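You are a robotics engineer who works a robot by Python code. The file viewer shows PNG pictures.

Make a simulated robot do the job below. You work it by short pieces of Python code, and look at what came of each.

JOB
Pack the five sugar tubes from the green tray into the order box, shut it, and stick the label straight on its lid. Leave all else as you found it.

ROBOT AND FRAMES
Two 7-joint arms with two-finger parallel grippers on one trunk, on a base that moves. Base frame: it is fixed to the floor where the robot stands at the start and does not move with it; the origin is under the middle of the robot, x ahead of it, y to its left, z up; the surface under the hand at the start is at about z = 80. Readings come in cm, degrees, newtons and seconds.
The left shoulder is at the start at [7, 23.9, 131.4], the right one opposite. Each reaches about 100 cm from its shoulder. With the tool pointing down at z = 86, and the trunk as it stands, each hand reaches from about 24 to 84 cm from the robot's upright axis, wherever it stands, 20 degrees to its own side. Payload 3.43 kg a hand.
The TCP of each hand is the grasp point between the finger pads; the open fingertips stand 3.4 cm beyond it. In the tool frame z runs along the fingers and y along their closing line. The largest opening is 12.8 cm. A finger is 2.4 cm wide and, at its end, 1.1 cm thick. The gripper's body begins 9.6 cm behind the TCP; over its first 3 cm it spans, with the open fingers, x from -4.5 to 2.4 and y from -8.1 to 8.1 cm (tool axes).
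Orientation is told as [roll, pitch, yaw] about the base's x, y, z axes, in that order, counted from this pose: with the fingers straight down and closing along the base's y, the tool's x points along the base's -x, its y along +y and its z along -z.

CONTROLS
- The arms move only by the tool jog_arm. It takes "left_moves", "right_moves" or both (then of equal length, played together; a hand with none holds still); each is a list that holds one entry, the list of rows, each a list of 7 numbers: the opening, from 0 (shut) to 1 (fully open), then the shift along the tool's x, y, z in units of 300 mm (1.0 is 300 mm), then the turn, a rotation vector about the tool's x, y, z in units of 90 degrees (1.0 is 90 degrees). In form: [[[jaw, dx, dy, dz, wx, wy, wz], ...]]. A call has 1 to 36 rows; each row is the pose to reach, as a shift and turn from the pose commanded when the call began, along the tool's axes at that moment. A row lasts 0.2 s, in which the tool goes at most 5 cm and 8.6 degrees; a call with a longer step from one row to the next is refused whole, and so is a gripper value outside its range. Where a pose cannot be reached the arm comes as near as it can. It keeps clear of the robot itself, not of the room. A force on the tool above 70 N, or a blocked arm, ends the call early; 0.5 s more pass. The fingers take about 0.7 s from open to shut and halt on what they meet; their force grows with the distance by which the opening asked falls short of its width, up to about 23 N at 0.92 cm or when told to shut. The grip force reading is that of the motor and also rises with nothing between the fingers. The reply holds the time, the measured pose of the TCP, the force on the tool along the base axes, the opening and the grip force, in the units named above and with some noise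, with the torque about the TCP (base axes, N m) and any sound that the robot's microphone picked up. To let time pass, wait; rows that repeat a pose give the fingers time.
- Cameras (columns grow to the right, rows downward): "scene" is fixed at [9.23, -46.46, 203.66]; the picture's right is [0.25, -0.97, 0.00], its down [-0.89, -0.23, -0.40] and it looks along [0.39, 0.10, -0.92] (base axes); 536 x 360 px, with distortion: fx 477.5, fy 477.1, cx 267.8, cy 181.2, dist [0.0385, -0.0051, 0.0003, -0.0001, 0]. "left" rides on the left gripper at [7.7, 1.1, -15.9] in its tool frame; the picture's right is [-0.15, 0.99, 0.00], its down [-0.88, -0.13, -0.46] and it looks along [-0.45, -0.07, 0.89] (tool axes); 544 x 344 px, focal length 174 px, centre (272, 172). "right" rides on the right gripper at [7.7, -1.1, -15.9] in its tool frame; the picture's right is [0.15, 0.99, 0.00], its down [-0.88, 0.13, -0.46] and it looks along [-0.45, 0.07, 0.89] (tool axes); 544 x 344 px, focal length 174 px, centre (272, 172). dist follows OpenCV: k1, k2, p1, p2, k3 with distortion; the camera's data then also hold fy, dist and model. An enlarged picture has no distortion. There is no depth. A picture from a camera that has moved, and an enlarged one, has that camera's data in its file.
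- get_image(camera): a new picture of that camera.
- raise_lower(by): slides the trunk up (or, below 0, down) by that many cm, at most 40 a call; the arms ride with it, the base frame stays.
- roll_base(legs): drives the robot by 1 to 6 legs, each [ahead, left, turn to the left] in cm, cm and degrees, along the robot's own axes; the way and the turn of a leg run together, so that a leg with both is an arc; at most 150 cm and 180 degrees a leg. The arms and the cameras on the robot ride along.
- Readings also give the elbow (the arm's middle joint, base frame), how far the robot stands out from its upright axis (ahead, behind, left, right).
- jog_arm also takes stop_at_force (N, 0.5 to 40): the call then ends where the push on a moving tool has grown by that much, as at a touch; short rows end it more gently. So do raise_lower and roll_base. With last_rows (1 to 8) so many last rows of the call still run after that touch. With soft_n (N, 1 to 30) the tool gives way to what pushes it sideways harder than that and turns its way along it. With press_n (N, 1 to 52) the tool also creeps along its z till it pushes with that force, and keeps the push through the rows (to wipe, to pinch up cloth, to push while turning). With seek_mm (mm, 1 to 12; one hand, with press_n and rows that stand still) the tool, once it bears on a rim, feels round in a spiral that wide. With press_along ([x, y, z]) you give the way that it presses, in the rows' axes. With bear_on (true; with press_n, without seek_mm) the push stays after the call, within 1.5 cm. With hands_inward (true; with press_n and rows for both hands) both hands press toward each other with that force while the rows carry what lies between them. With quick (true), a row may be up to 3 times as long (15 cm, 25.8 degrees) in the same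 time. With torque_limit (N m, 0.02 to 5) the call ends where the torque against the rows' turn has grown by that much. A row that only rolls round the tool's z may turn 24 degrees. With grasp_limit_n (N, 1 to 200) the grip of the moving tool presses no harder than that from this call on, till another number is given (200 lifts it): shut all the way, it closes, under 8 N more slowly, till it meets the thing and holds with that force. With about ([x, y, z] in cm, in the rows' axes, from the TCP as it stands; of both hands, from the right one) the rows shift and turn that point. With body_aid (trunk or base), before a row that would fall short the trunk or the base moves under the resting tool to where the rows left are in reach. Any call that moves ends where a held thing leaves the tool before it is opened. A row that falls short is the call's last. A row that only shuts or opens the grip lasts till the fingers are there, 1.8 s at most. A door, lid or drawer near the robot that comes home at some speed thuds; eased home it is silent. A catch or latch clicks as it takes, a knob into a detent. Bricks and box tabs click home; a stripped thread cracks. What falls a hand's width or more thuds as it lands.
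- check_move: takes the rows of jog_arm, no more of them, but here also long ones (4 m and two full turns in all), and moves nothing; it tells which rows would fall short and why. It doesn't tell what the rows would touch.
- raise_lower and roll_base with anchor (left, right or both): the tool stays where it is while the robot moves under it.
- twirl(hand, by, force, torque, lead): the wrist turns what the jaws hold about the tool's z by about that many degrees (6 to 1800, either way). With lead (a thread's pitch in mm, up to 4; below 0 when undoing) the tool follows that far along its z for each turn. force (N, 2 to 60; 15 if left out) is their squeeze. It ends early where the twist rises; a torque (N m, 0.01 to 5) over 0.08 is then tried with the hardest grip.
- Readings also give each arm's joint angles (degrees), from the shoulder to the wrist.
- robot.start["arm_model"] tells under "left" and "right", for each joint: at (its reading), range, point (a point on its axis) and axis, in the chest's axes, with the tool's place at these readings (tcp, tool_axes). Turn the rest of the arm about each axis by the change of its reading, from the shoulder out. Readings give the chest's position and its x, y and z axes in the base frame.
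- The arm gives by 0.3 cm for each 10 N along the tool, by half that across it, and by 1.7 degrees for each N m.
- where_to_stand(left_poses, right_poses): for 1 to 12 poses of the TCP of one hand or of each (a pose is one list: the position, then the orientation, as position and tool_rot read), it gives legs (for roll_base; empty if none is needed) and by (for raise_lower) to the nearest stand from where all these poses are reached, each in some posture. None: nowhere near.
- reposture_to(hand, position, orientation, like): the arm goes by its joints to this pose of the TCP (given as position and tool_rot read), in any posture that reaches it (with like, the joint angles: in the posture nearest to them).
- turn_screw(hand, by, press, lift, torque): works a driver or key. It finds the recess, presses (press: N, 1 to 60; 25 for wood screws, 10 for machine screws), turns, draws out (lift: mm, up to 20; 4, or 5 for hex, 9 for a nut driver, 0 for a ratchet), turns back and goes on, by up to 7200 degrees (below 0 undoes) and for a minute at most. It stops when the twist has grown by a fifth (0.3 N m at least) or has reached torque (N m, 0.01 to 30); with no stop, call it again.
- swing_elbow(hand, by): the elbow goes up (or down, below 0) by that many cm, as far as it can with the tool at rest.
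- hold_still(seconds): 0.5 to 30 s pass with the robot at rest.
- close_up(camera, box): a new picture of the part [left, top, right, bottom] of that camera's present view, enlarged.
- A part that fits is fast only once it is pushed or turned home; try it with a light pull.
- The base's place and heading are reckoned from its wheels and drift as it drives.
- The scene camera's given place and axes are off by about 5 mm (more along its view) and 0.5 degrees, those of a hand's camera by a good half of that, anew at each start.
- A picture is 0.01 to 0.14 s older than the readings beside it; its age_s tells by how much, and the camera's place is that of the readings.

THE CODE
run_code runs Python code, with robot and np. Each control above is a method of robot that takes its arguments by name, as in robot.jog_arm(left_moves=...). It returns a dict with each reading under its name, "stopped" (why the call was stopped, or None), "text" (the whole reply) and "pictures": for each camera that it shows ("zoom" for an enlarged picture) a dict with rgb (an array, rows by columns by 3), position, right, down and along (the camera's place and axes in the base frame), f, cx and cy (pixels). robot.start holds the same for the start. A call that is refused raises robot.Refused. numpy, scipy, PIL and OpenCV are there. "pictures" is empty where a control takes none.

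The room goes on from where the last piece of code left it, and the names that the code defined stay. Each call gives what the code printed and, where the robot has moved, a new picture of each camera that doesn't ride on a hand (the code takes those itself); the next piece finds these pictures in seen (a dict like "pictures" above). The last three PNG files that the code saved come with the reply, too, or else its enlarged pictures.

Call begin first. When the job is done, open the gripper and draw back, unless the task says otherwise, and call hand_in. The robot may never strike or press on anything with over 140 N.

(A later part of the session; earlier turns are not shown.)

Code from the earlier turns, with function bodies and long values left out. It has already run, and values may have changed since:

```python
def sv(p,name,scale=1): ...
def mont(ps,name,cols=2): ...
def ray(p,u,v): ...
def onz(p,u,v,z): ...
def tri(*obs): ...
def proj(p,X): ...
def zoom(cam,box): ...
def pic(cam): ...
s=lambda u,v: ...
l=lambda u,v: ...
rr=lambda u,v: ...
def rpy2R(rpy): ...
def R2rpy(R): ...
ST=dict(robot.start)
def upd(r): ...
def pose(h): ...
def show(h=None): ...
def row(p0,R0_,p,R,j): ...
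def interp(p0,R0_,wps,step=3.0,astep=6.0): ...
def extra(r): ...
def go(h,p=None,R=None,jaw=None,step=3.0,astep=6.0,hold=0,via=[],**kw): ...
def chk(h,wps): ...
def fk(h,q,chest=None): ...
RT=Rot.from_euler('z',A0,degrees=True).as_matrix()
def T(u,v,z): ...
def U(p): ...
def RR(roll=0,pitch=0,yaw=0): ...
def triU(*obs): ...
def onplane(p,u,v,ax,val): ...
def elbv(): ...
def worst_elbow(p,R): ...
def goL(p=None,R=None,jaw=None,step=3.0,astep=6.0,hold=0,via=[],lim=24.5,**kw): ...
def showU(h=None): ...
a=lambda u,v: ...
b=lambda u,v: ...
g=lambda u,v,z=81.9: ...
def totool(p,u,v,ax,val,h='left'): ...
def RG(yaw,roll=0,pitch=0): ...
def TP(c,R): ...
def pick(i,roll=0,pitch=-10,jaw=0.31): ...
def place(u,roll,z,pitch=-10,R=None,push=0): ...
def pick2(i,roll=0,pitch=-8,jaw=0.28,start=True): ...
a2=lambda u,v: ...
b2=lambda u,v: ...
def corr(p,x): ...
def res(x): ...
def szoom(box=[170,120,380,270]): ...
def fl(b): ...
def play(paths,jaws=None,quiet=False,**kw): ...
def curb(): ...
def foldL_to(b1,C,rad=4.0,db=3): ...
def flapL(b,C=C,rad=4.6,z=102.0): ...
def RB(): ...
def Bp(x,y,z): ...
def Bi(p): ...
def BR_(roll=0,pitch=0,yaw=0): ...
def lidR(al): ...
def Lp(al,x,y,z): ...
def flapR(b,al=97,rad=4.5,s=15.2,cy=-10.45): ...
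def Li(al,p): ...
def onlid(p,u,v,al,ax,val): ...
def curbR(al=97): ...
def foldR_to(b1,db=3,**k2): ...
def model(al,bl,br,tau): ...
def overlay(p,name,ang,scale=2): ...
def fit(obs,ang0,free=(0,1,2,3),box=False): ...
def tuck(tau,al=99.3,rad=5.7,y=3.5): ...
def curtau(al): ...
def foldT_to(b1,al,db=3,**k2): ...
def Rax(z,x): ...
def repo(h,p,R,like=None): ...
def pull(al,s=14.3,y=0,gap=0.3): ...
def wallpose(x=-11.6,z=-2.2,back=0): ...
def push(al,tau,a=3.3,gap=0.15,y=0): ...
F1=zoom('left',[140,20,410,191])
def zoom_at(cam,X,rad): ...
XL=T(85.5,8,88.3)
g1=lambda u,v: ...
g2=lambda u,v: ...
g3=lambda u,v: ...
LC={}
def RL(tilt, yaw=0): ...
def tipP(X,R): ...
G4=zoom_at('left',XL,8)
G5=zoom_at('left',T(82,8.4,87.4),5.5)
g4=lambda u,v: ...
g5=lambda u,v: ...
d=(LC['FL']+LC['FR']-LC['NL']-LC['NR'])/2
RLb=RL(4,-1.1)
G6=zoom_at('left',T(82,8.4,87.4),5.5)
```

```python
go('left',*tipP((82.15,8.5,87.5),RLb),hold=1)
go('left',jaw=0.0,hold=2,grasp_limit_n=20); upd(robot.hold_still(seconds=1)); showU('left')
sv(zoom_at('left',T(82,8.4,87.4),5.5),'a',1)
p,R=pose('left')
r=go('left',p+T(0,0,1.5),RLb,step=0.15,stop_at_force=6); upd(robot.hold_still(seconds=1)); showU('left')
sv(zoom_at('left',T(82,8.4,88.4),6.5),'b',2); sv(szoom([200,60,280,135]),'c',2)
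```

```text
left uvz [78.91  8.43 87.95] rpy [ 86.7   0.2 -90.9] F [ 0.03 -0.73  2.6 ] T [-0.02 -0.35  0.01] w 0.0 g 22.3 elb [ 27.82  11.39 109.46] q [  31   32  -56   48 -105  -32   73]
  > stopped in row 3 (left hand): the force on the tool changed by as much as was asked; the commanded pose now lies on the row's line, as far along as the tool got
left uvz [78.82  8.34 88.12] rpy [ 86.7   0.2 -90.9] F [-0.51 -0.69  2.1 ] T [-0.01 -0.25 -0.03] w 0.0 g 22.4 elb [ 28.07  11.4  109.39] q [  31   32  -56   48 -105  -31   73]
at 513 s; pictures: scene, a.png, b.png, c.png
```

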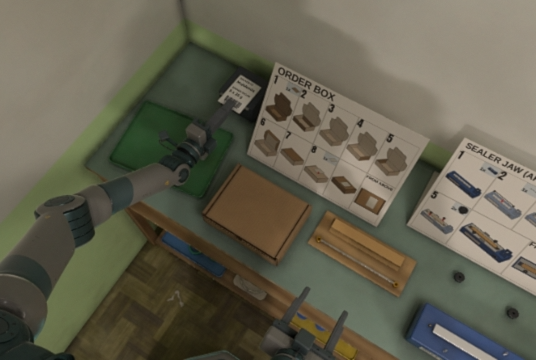

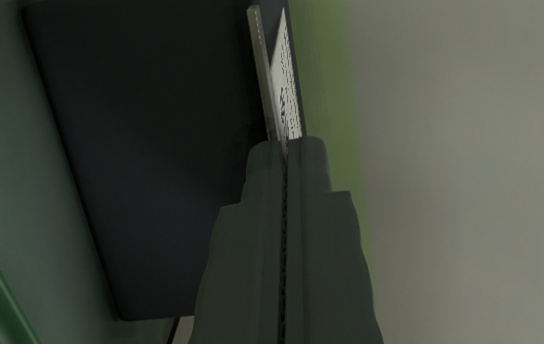

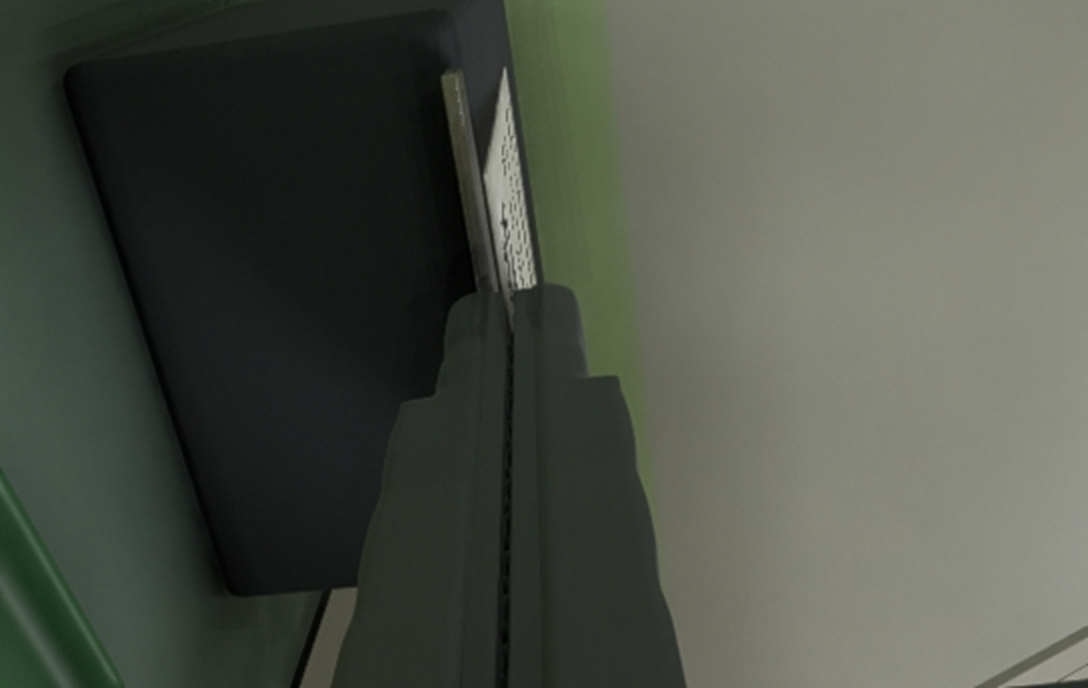

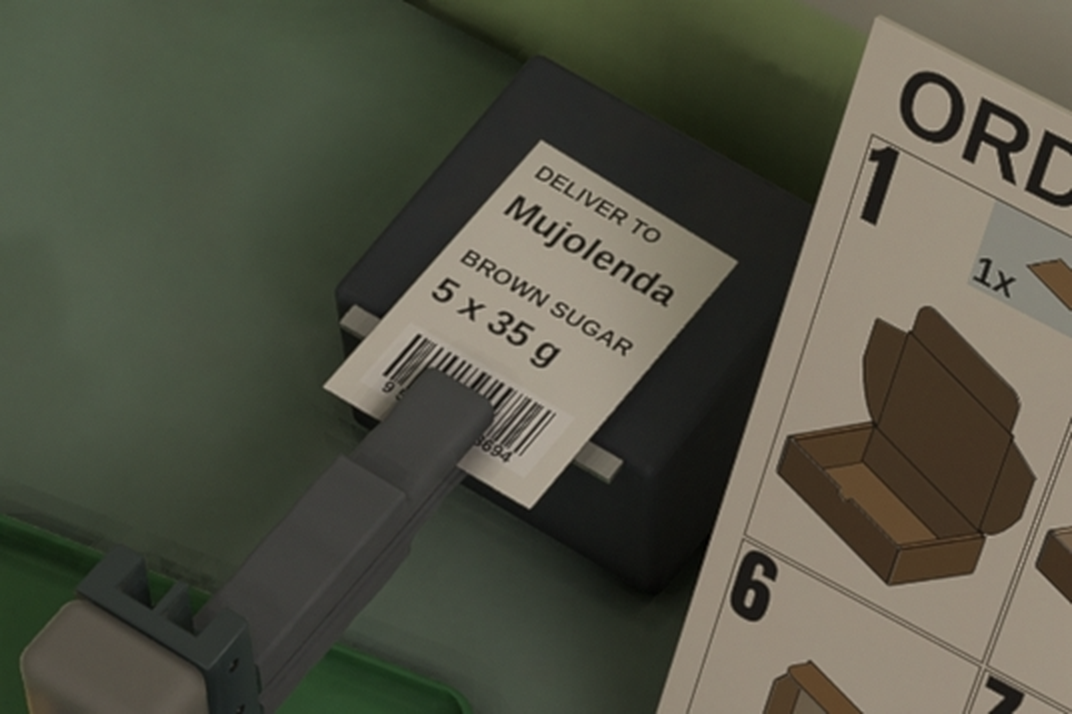

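```python
p,R=pose('left')
r=go('left',p+T(0,0,1.5),RLb,step=0.25,hold=1); upd(robot.hold_still(seconds=1)); showU('left')
p,R=pose('left')
r=goL(p+T(-2,0,3),RLb,step=0.7,hold=2); showU('left')
H1=zoom('left',[200,80,340,200]); sv(H1,'a',2); H2=szoom([195,55,285,140]); sv(H2,'b',2)
```

```text
left uvz [78.68  8.42 89.57] rpy [ 85.6   0.  -91. ] F [-0.16 -0.47 -0.9 ] T [-0.   -0.02 -0.01] w 0.0 g 22.5 elb [ 26.98  12.51 109.75] q [  30   34  -52   54 -101  -28   67]
left uvz [76.86  8.45 92.48] rpy [ 85.5  -0.1 -91. ] F [-0.25  0.44 -0.7 ] T [ 0.01 -0.01 -0.01] w 0.0 g 22.0 elb [ 23.62  15.46 109.37] q [ 24  37 -45  66 -91 -24  52]
at 517 s; pictures: scene, a.png, b.png
```

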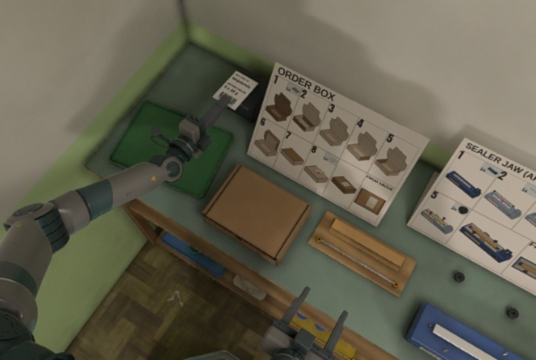

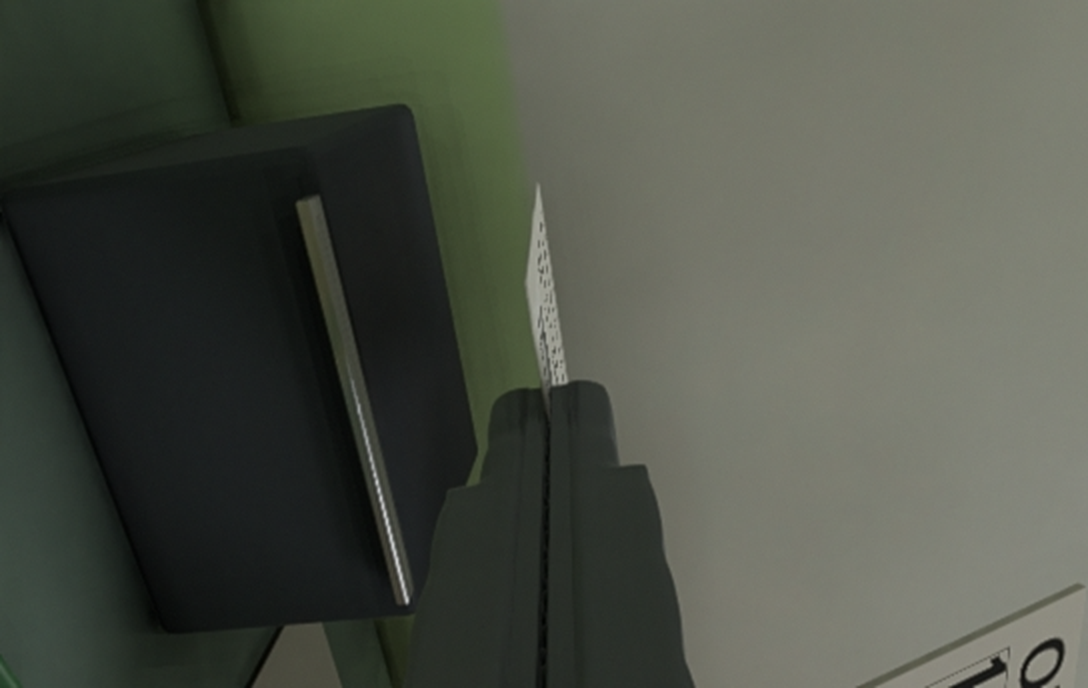

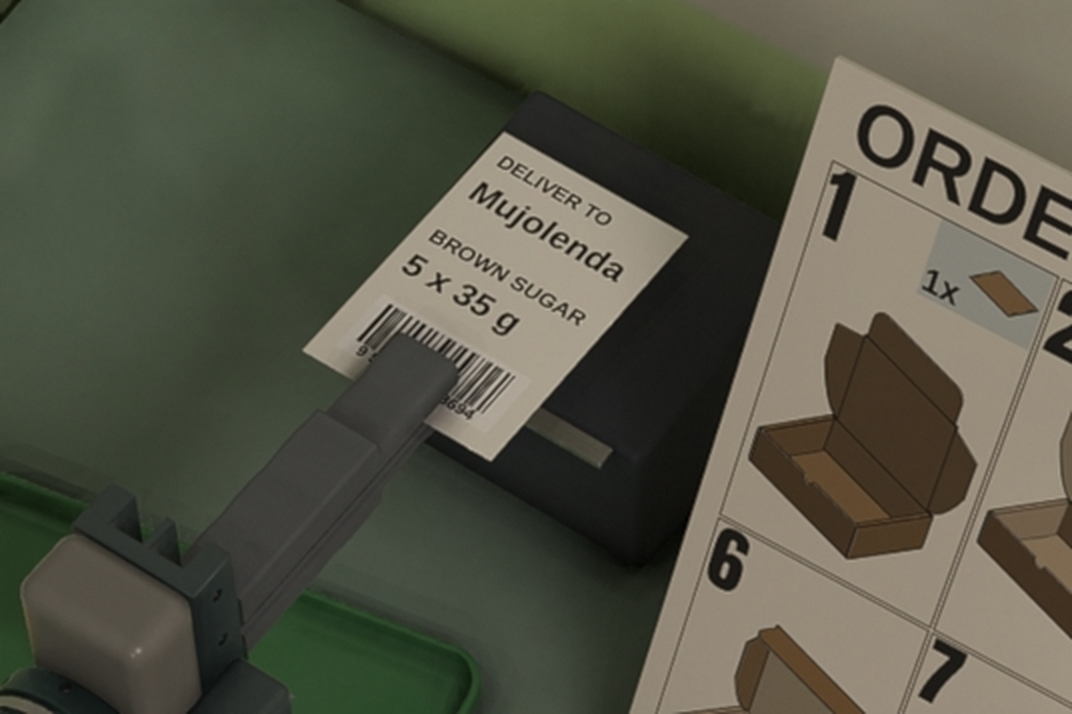

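```python
wp=[tipP((71,4,95),RL(6)),tipP((60,-8,95),RL(8)),tipP((54.5,-16.4,92),RL(9,0.5)),tipP((54.5,-16.4,88.3),RL(9,0.5))]
chk('left',wp); print([round(worst_elbow(*x),1) for x in wp])
for w in wp[:3]:
    r=goL(*w,step=2); showU('left')
go('left',hold=2)
RRv=RT@Rax([0.1,0.35,-0.93],[0,-1,0])
chk('right',[(T(50,-42,106),RR(0,-35,30)),(T(60,-20,100),RRv),(T(61,-17.5,90),RRv)])
go('right',T(60,-21,100),RRv,via=[(T(52,-42,106),RR(0,-30,40))],jaw=0.8,hold=2); showU('right')
K1=zoom('right',[130,40,410,217]); sv(K1,'a',2); K2=szoom([190,145,330,275]); sv(K2,'b',2)
```

```text
every row is in reach
[np.float64(23.6), np.float64(21.0), np.float64(15.0), np.float64(13.8)]
left uvz [67.55  3.99 95.32] rpy [ 84.3   0.  -90.4] F [-0.07 -1.39 -1.3 ] T [ 0.01 -0.02 -0.01] w 0.0 g 22.1 elb [ 15.11  18.66 108.8 ] q [ 11  42 -40  92 -64 -31  20]
left uvz [56.72 -7.92 95.56] rpy [ 81.9  -0.2 -89.7] F [-0.32 -0.31 -0.2 ] T [ 0.02  0.03 -0.02] w 0.0 g 21.6 elb [ 10.27  15.76 106.01] q [  3  38 -47 110 -58 -49   3]
left uvz [ 51.04 -16.39  92.35] rpy [ 81.1  -0.2 -89.7] F [0.39 0.76 0.4 ] T [0.03 0.01 0.02] w 0.0 g 22.1 elb [  7.51   9.9  102.24] q [ -2  29 -52 109 -67 -54   0]
every row is in reach
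right uvz [ 60.   -20.73 100.  ] rpy [ -6.5 -20.4  92.1] F [ 0.15 -0.48  0.1 ] T [ 0.02 -0.03 -0.01] w 10.16 g 0.2 elb [ 43.91 -59.7  119.19] q [ 58   9 -73  87  58 -77 -20]
at 528 s; pictures: scene, a.png, b.png
```

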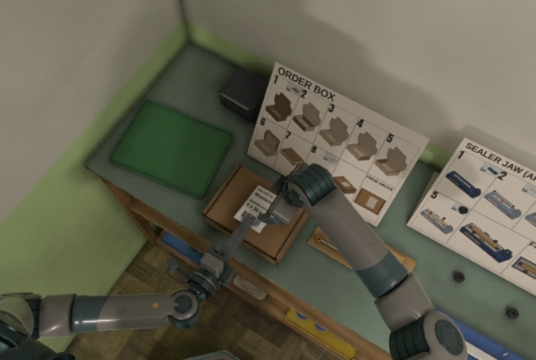

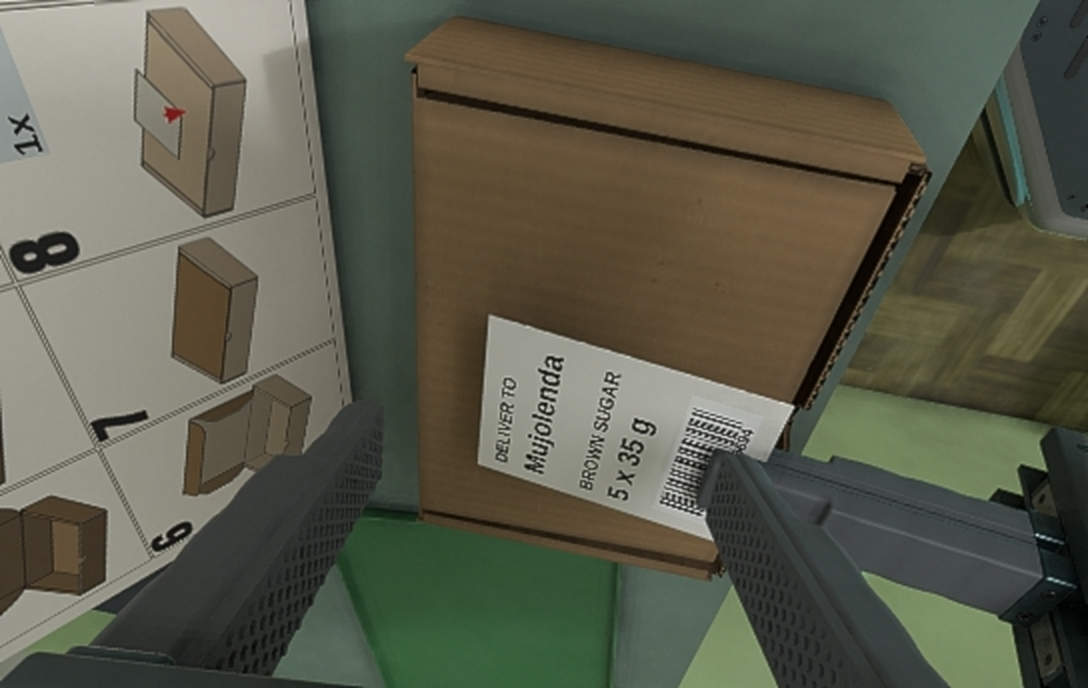

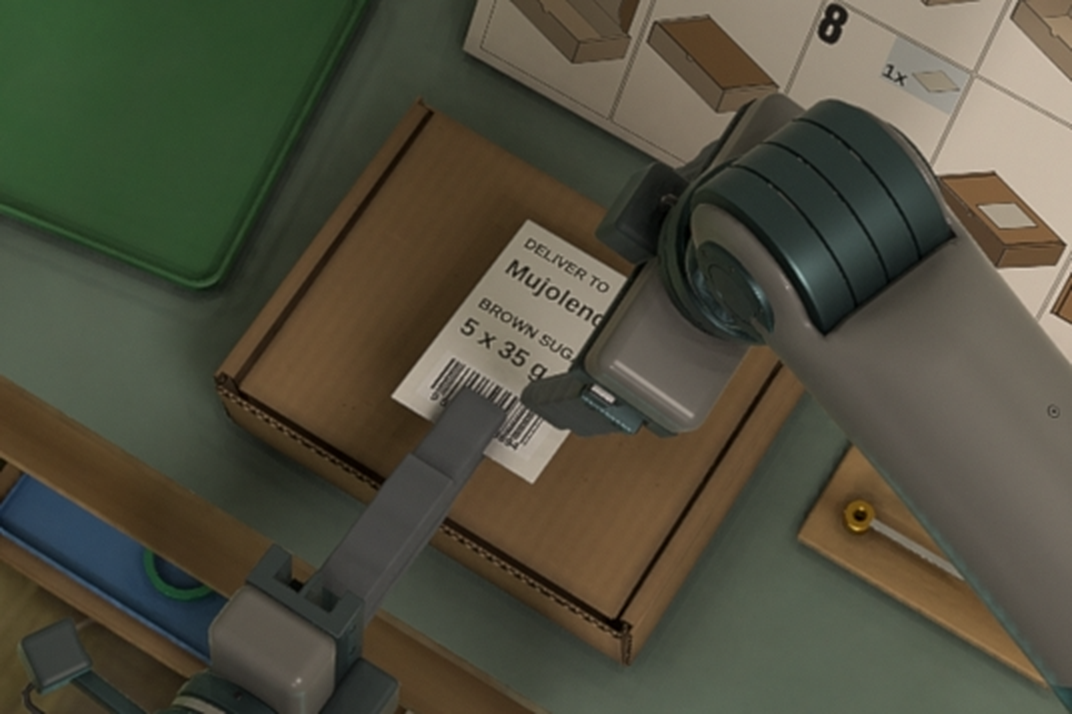

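```python
pL,RLc=pose('left')
def ontool(p,u,v):
    o,d=ray(p,u/2,v/2); n=RLc[:,1]; return U(o+d*((pL-o)@n)/(d@n))
def hd(a,b): d=b-a; return round(float(np.degrees(np.arctan2(d[1],d[0]))),2)
NL,FL_,NR=ontool(K2,390,397),ontool(K2,528,219),ontool(K2,532,484); print('scene label',NL,FL_,NR,hd(NL,FL_),hd(NR,NL)-90)
FRr,FLr,NRr=ontool(K1,489,314),ontool(K1,477,465),ontool(K1,795,406); print('right label',FRr,FLr,NRr,hd(NRr,FRr),hd(FRr,FLr)-90)
oz=lambda p,u,v,z:onplane(p,u/2,v/2,2,z)
a_,b_,c_=oz(K2,238,390,86.4),oz(K2,432,112,86.9),oz(K2,616,621,86.4); print('scene lid',a_,b_,c_,hd(a_,b_),hd(c_,a_)-90)
a_,b_,c_=oz(K1,895,188,86.4),oz(K1,419,98,86.9),oz(K1,422,511,86.9); print('right lid',a_,b_,c_,hd(a_,b_),hd(b_,c_)-90)
a_,b_,c_=oz(F1,215,245,86.4),oz(F1,335,641,86.9),oz(F1,786,143,86.4); print('left lid',a_,b_,c_,hd(a_,b_),hd(a_,c_)-90)
print(*triU((K1,795/2,406/2),(K2,266,242)),*triU((K1,477/2,465/2),(K2,264,109.5)))
showU('left')
```

```text
scene label [ 52.19 -12.4   92.16] [ 63.63 -12.54  90.37] [ 52.12 -20.1   92.2 ] -0.67 -0.5499999999999972
right label [ 63.71 -19.81  90.39] [ 63.73 -12.05  90.35] [ 52.4  -19.84  92.16] 0.14 -0.12999999999999545
scene lid [50.15 -4.58 86.4 ] [67.26 -4.48 86.9 ] [ 50.14 -25.85  86.4 ] 0.34 -0.04000000000000625
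right lid [ 50.64 -25.46  86.4 ] [ 67.34 -25.34  86.9 ] [67.31 -4.15 86.9 ] 0.41 0.060000000000002274
left lid [ 50.28 -25.91  86.4 ] [ 67.24 -26.    86.9 ] [50.25 -4.86 86.4 ] -0.29 0.09999999999999432
[ 52.28 -19.93  92.05] [0.17, 0.17] [ 63.54 -12.64  90.9 ] [0.09, 0.09]
left uvz [ 51.03 -16.37  92.36] rpy [ 81.1  -0.2 -89.7] F [-0.1  -0.03 -0.1 ] T [-0.02 -0.02  0.04] w 0.0 g 21.7 elb [  7.21   9.97 102.56] q [ -2  29 -52 110 -67 -54   0]
at 528 s; pictures: none, as the robot has not moved
```

```python
RPr=RR(0,-12,0.2)
def presspose(u,v,z,R=RPr): return T(u,v,z)-R@np.array([-1.2,0,3.4]),R
chk('right',[presspose(63.6,-16.5,97),presspose(63.6,-16.5,86.5)])
go('right',*presspose(63.6,-16.6,95),via=[(T(60,-19,101),RR(0,-12,45))],jaw=0.25,hold=1); showU('right')
RLp=RL(7.5,0.8)
goL(*tipP((55.1,-16.65,89.3),RLp),step=0.6,hold=2); showU('left')
K3=zoom('right',[150,60,390,212]); sv(K3,'a',2); K4=szoom([190,145,330,275]); sv(K4,'b',2); K5=zoom('left',[190,60,350,190]); sv(K5,'c',2)
```

```text
every row is in reach
right uvz [ 61.76 -16.78  98.07] rpy [  0.  -12.    0.4] F [ 0.69 -0.2   1.7 ] T [-0.   -0.03 -0.01] w 3.18 g 0.1 elb [ 41.37 -46.88 117.17] q [ 53  -9 -66  70  34 -96  65]
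left uvz [ 51.84 -16.6   89.72] rpy [ 82.1   0.5 -89.3] F [-0.03 -0.22  0.2 ] T [-0.02  0.   -0.01] w 0.0 g 22.0 elb [  7.82   8.51 101.56] q [ -2  27 -52 103 -72 -53   5]
at 533 s; pictures: scene, a.png, b.png, c.png
```

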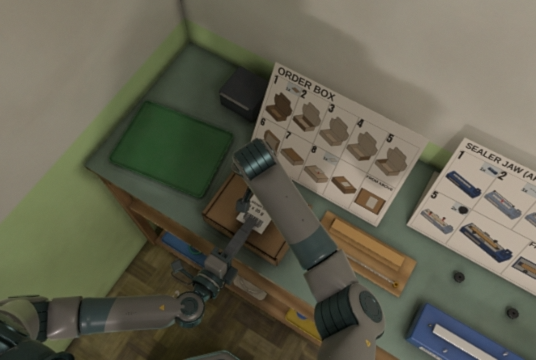

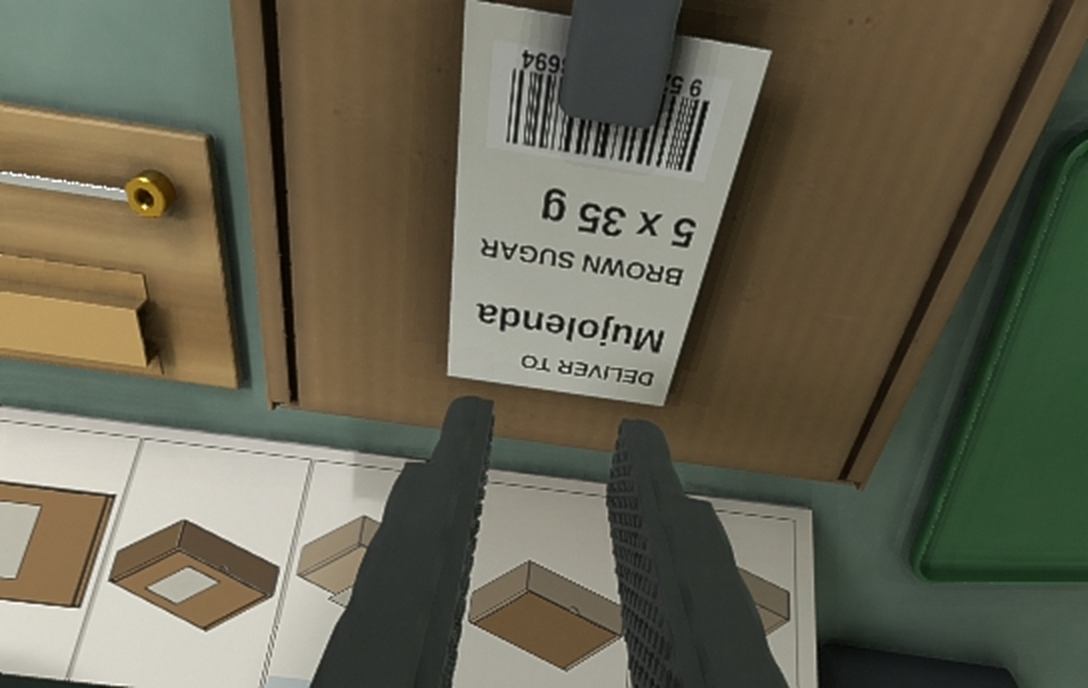

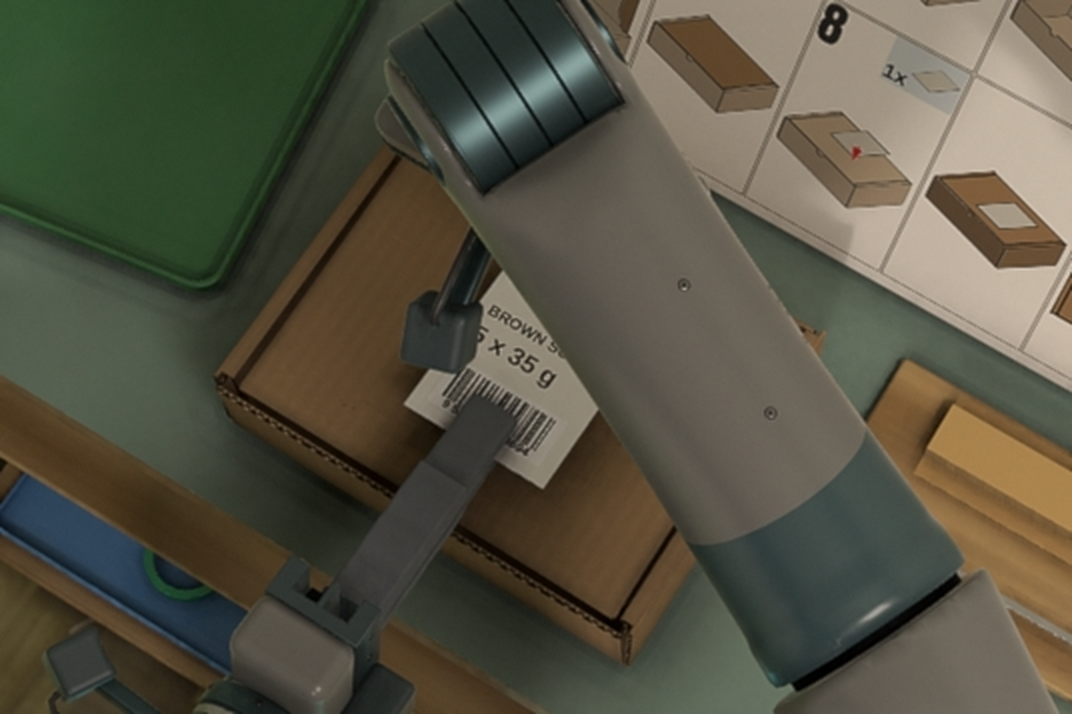

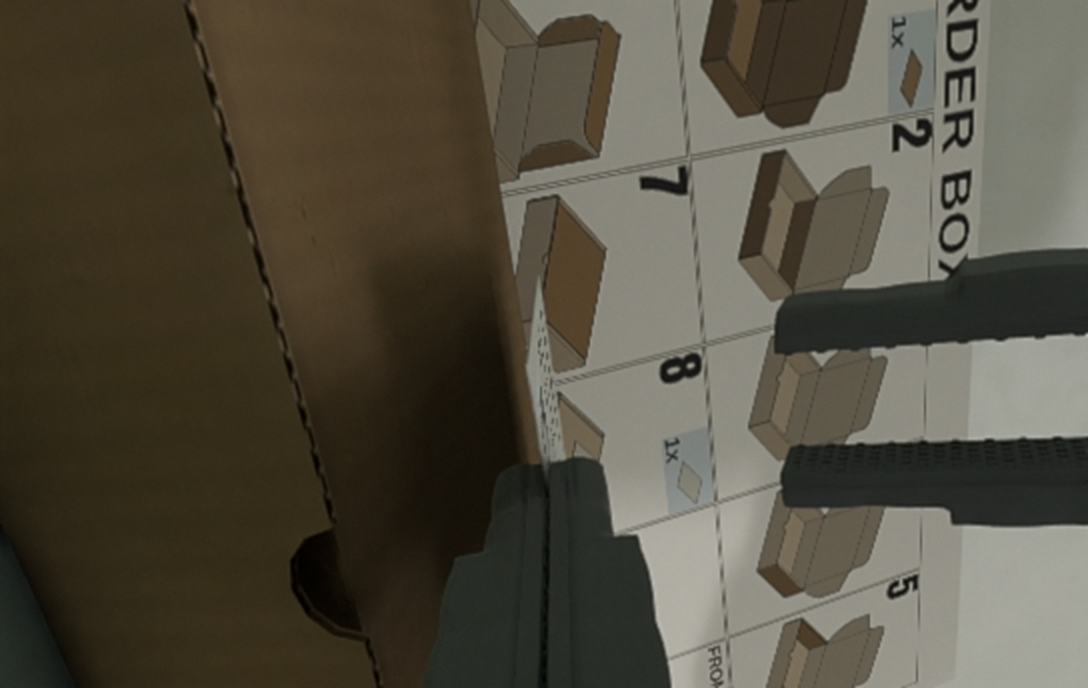

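```python
pL,RLc=pose('left')
A_,B_,C_,D_=ontool(K3,772,50),ontool(K3,664,406),ontool(K3,447,376),ontool(K3,466,1)
print(A_,B_,C_,D_,hd(A_,B_),hd(D_,C_),hd(C_,B_)-90)
a_,b_,c_,d_=oz(K3,299,404,86.9),oz(K3,838,479,86.9),oz(K3,277,2,86.45),oz(K3,1054,2,86.4); print(a_,b_,hd(a_,b_)-90,hd(c_,a_),hd(d_,b_))
for z in np.arange(88.9,87.6,-0.17):
    go('left',*tipP((55.1,-16.65,z),RLp),step=0.2,hold=3)
    Tq=U(ST['left_ft_torque']); p,R=pose('left'); print(round(z,2),U(p+R[:,2]*3.4),U(ST['left_wrist_force']),Tq)
    if Tq[1]<-0.07: break
K3=zoom('right',[150,40,390,192]); sv(K3,'a',2); K5=zoom('left',[190,60,350,190]); sv(K5,'c',2)
```

```text
[ 53.53 -12.59  89.51] [ 64.97 -12.39  87.93] [ 65.12 -20.12  87.85] [ 53.71 -20.23  89.44] 0.99 0.55 1.0799999999999983
[ 67.82 -25.64  86.9 ] [67.67 -4.63 86.9 ] 0.4200000000000017 0.49 0.33
88.9 [ 55.09 -16.53  88.94] [-0.63  0.32 -0.2 ] [ 0.   -0.01  0.  ]
88.73 [ 55.17 -16.73  88.77] [-0.25 -0.19  0.4 ] [-0.01  0.01 -0.03]
88.56 [ 55.   -16.57  88.53] [0.14 1.52 0.1 ] [-0.    0.01 -0.01]
88.39 [ 55.14 -16.86  88.5 ] [ 0.31 -0.32  0.1 ] [ 0.01 -0.03 -0.01]
88.22 [ 55.04 -16.52  88.1 ] [0.79 0.15 0.2 ] [0.   0.   0.02]
88.05 [ 55.11 -16.71  87.94] [-0.23 -0.6   0.2 ] [ 0.03 -0.   -0.02]
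87.88 [ 55.16 -16.64  87.87] [-0.82 -0.06  0.2 ] [ 0.02 -0.    0.03]
87.71 [ 54.98 -16.63  87.81] [ 0.98 -0.1   0.4 ] [-0.03 -0.06  0.02]
at 541 s; pictures: scene, a.png, c.png
```

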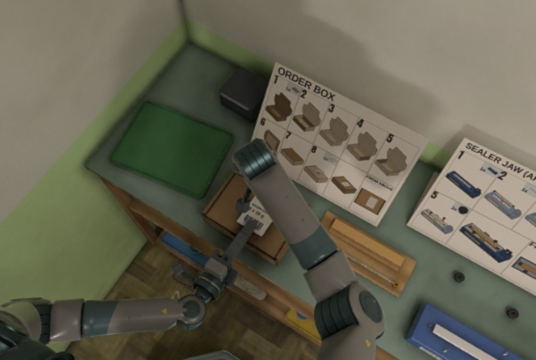

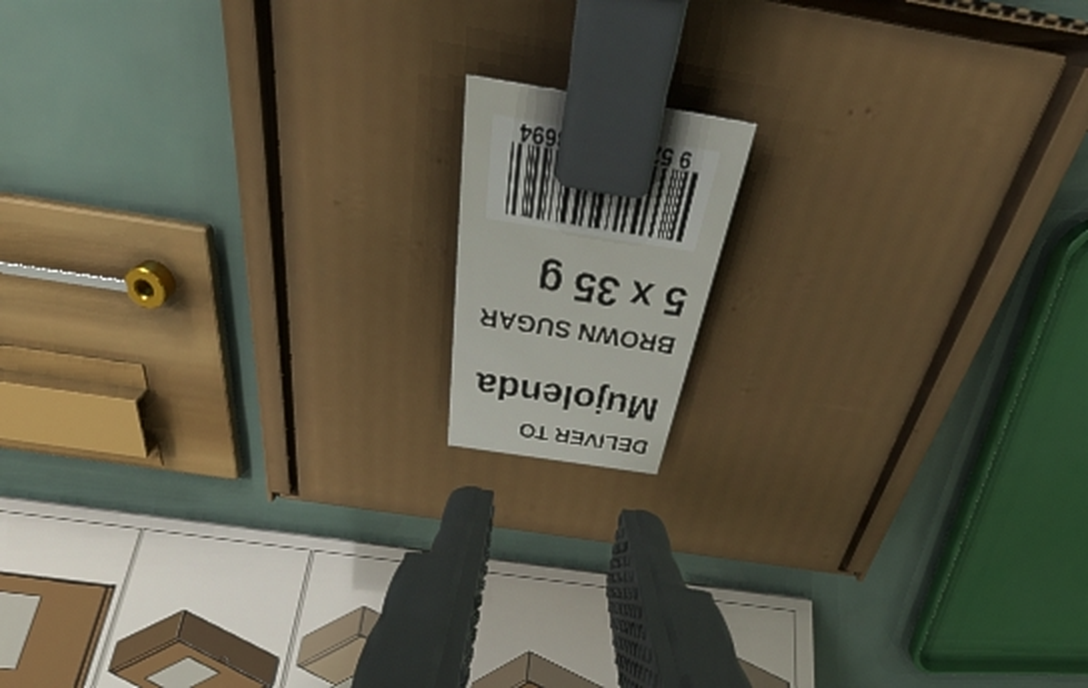

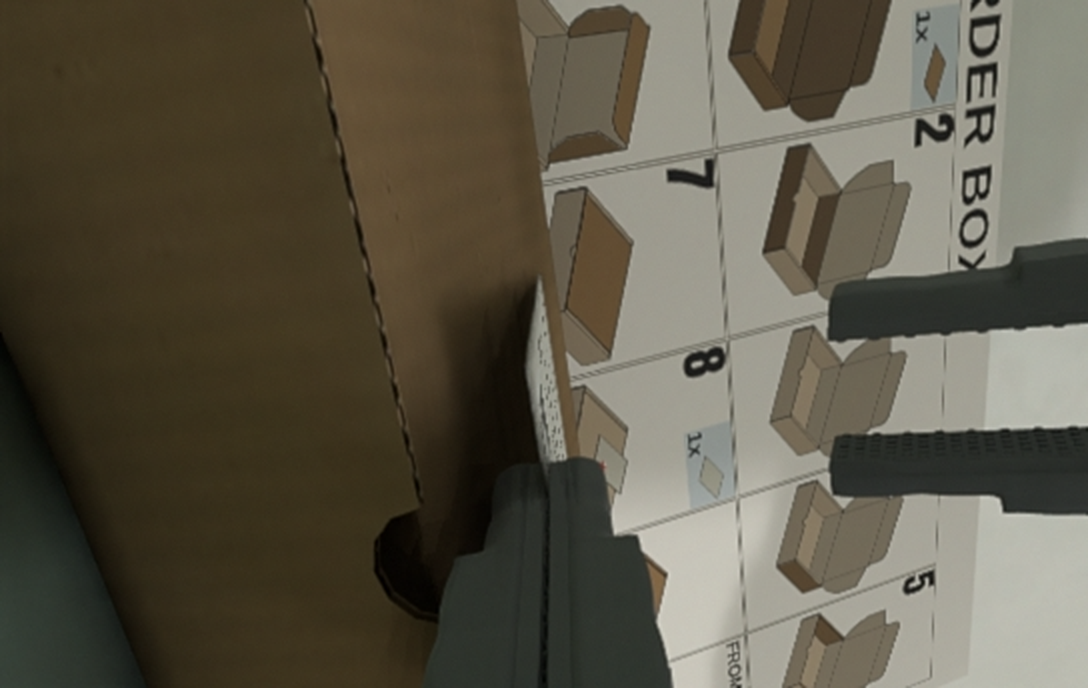

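```python
go('right',*presspose(63.6,-16.5,88.3),step=1.2,hold=2)
r=go('right',*presspose(63.6,-16.5,85.9),step=0.12,stop_at_force=2.5)
upd(robot.hold_still(seconds=1)); showU(); p,R=pose('right'); print(U(p+R@[-1.2,0,3.4]))
sv(zoom('right',[150,40,390,192]),'a',2); sv(zoom('left',[190,60,350,190]),'c',2)
```

```text
> stopped in row 9 (right hand): the force on the tool changed by as much as was asked; the commanded pose now lies on the row's line, as far along as the tool got
left uvz [ 51.58 -16.69  88.21] rpy [ 83.    0.1 -89.2] F [-0.76  0.39  0.7 ] T [-0.08 -0.06  0.03] w 0.0 g 22.0 elb [  7.61   7.96 101.45] q [ -2  26 -52 100 -76 -52  10]
right uvz [ 61.67 -16.52  90.61] rpy [ -0.2 -12.2   0.1] F [0.63 0.31 1.  ] T [ 0.01 -0.01 -0.01] w 3.19 g 0.7 elb [ 39.15 -45.38 114.76] q [ 49 -11 -68  62  30 -87  63]
[ 63.57 -16.53  87.54]
at 546 s; pictures: scene, a.png, c.png
```

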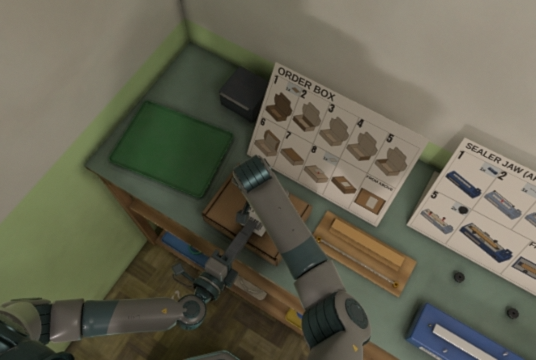

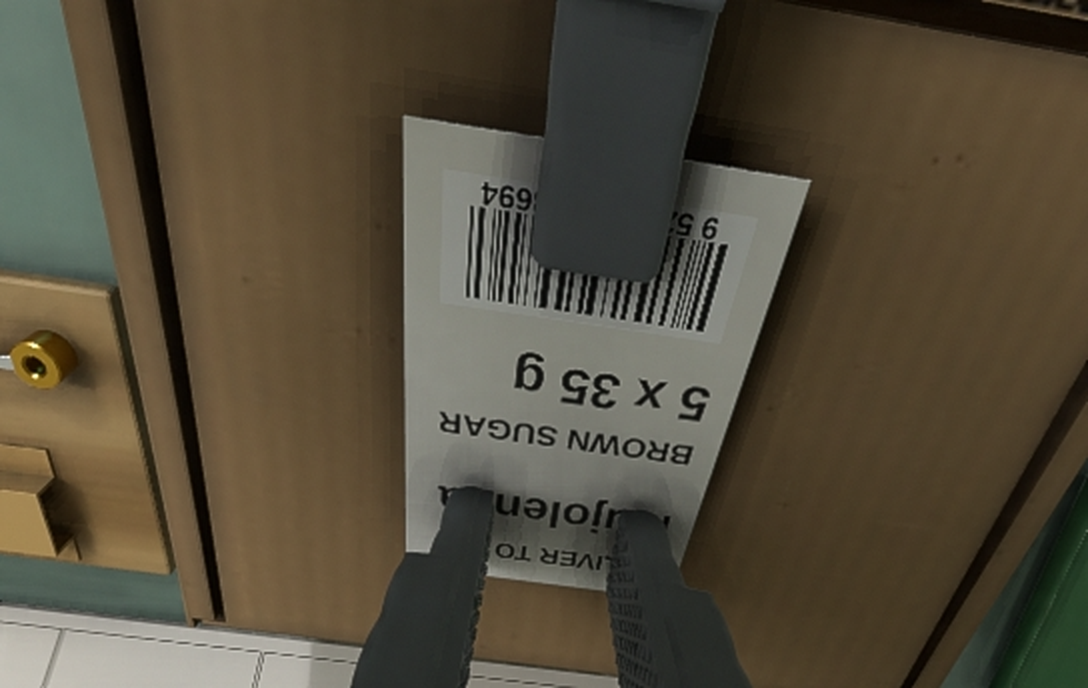

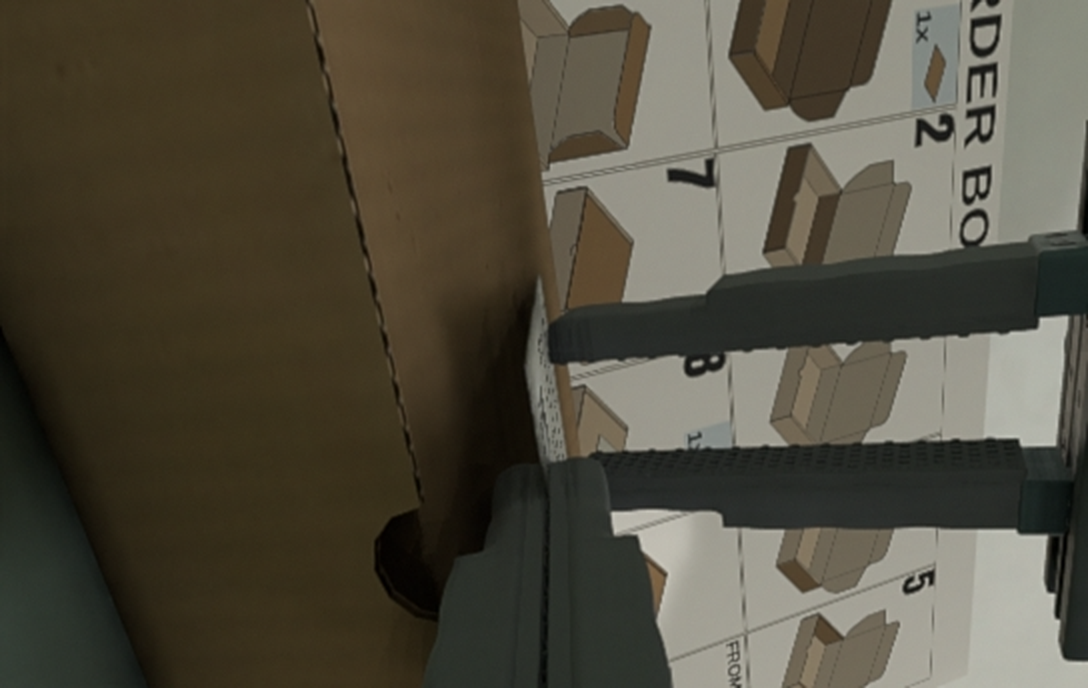

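```python
def presspose(u,v,z,R=RPr): return T(u,v,z)-R@np.array([1.2,0,3.4]),R
go('right',*presspose(61.2,-16.5,87.9),step=0.5)
go('right',*presspose(63.9,-16.5,87.6),step=0.8,hold=2)
r=go('right',*presspose(63.9,-16.5,86.0),step=0.1,stop_at_force=2.5)
upd(robot.hold_still(seconds=1)); showU(); p,R=pose('right'); print(U(p+R@[1.2,0,3.4]))
sv(zoom('right',[150,40,390,192]),'a',2); sv(zoom('left',[190,60,350,190]),'c',2)
```

```text
> stopped in row 12 (right hand): the force on the tool changed by as much as was asked; the commanded pose now lies on the row's line, as far along as the tool got
left uvz [ 51.59 -16.68  88.22] rpy [ 83.    0.2 -89.2] F [ 0.82 -0.58  0.1 ] T [-0.1  -0.09 -0.02] w 0.0 g 21.8 elb [  7.61   7.96 101.45] q [ -2  26 -52 100 -76 -52  10]
right uvz [ 64.44 -16.44  90.38] rpy [ -0.3 -12.2   0.7] F [ 0.24 -1.08  0.9 ] T [ 0.   -0.04  0.  ] w 3.17 g 0.1 elb [ 39.64 -44.08 116.35] q [ 51 -13 -66  53  31 -83  59]
[ 63.99 -16.46  86.8 ]
at 552 s; pictures: scene, a.png, c.png
```

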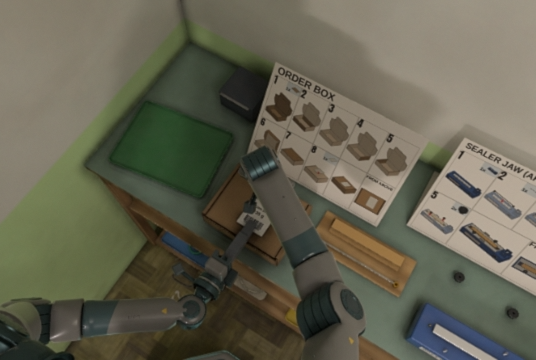

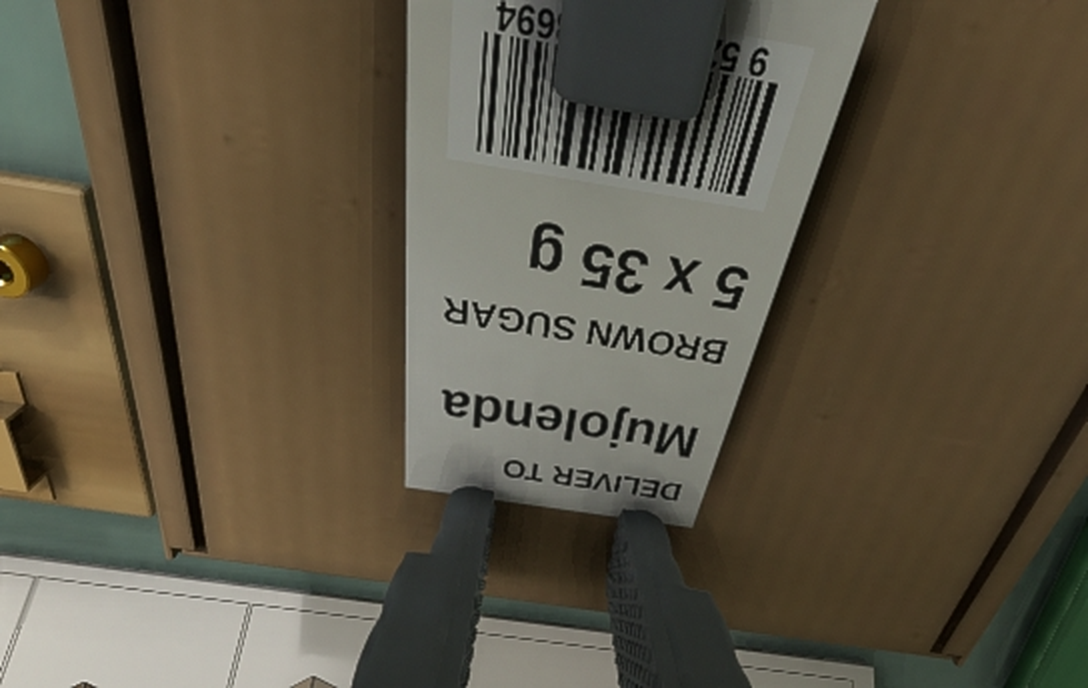

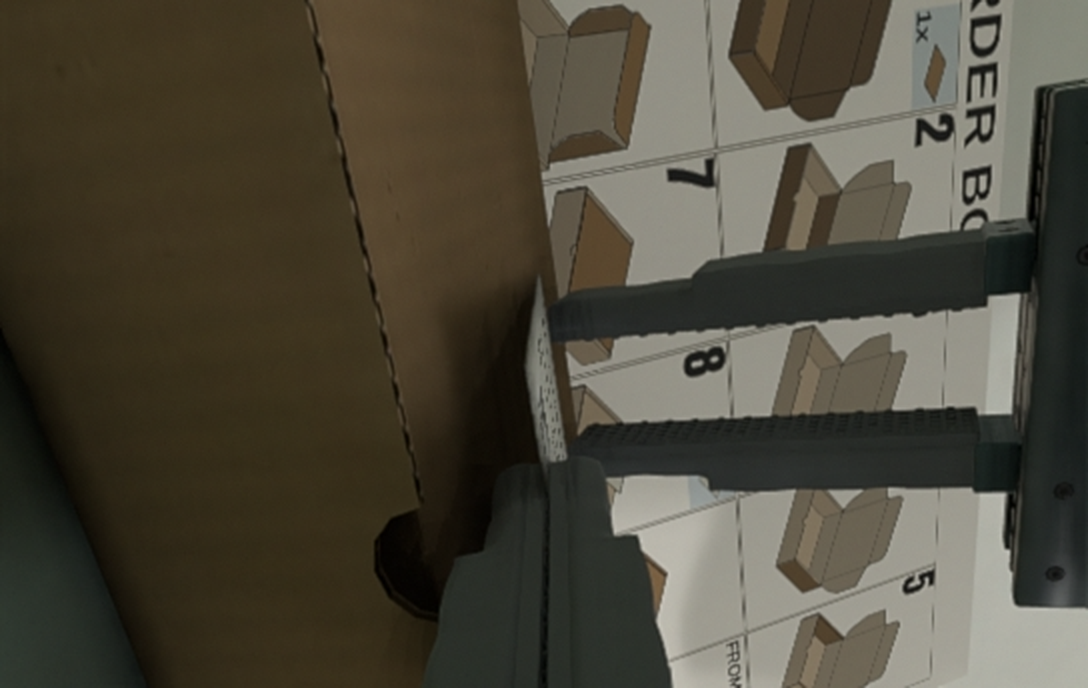

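```python
go('right',*presspose(63.9,-16.5,87.4),step=0.3)
go('right',*presspose(63.4,-16.5,87.3),step=0.3,hold=2)
r=go('right',*presspose(63.4,-16.5,86.0),step=0.1,stop_at_force=3)
p,R=pose('right'); go('right',p+[0,0,-0.08],R,hold=2)
upd(robot.hold_still(seconds=1)); showU(); p,R=pose('right'); print(U(p+R@[1.2,0,3.4]))
go('left',*tipP((55.0,-16.65,88.05),RLp),jaw=0.04,step=0.1,hold=3); showU()
sv(zoom('right',[150,20,390,172]),'a',1)
r=go('left',*tipP((52.3,-16.69,88.3),RLp),step=0.25,hold=3); showU()
sv(zoom('right',[150,10,410,174]),'b',2); sv(zoom('left',[190,60,350,190]),'c',2)
```

```text
> stopped in row 8 (right hand): the force on the tool changed by as much as was asked; the commanded pose now lies on the row's line, as far along as the tool got
left uvz [ 51.57 -16.69  88.21] rpy [ 83.    0.2 -89.2] F [-0.85  0.04  0.7 ] T [-0.06 -0.08  0.01] w 0.0 g 22.2 elb [  7.61   7.96 101.45] q [ -2  26 -52 100 -76 -52  10]
right uvz [ 63.8  -16.63  90.5 ] rpy [  0.1 -11.8   0.1] F [1.71 0.24 1.9 ] T [-0.01 -0.01  0.02] w 3.17 g 0.1 elb [ 39.47 -44.42 115.75] q [ 51 -12 -66  56  30 -84  60]
[ 63.32 -16.62  86.93]
left uvz [ 51.69 -16.59  88.5 ] rpy [ 82.4  -0.4 -89.1] F [ 0.44 -0.7   0.2 ] T [-0.03  0.01  0.01] w 0.63 g 0.6 elb [  7.29   8.12 101.23] q [ -2  27 -52 101 -74 -52   9]
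right uvz [ 63.77 -16.63  90.49] rpy [  0.  -11.7   0.1] F [ 0.06 -0.82  3.3 ] T [-0.01 -0.03  0.02] w 3.17 g 0.1 elb [ 39.47 -44.42 115.75] q [ 51 -12 -66  56  30 -85  60]
left uvz [ 48.94 -16.84  88.69] rpy [ 82.5   0.5 -89.3] F [ 0.4  -0.92  0.9 ] T [-0.01 -0.   -0.03] w 0.62 g 0.0 elb [  5.26   8.51 101.56] q [ -4  27 -52 104 -76 -54   8]
right uvz [ 63.78 -16.58  90.31] rpy [  0.  -11.7   0.1] F [-0.41 -0.34 -0.2 ] T [-0.03 -0.02 -0.01] w 3.17 g 0.0 elb [ 39.47 -44.42 115.75] q [ 51 -12 -66  56  30 -84  60]
at 562 s; pictures: scene, a.png, b.png, c.png
```

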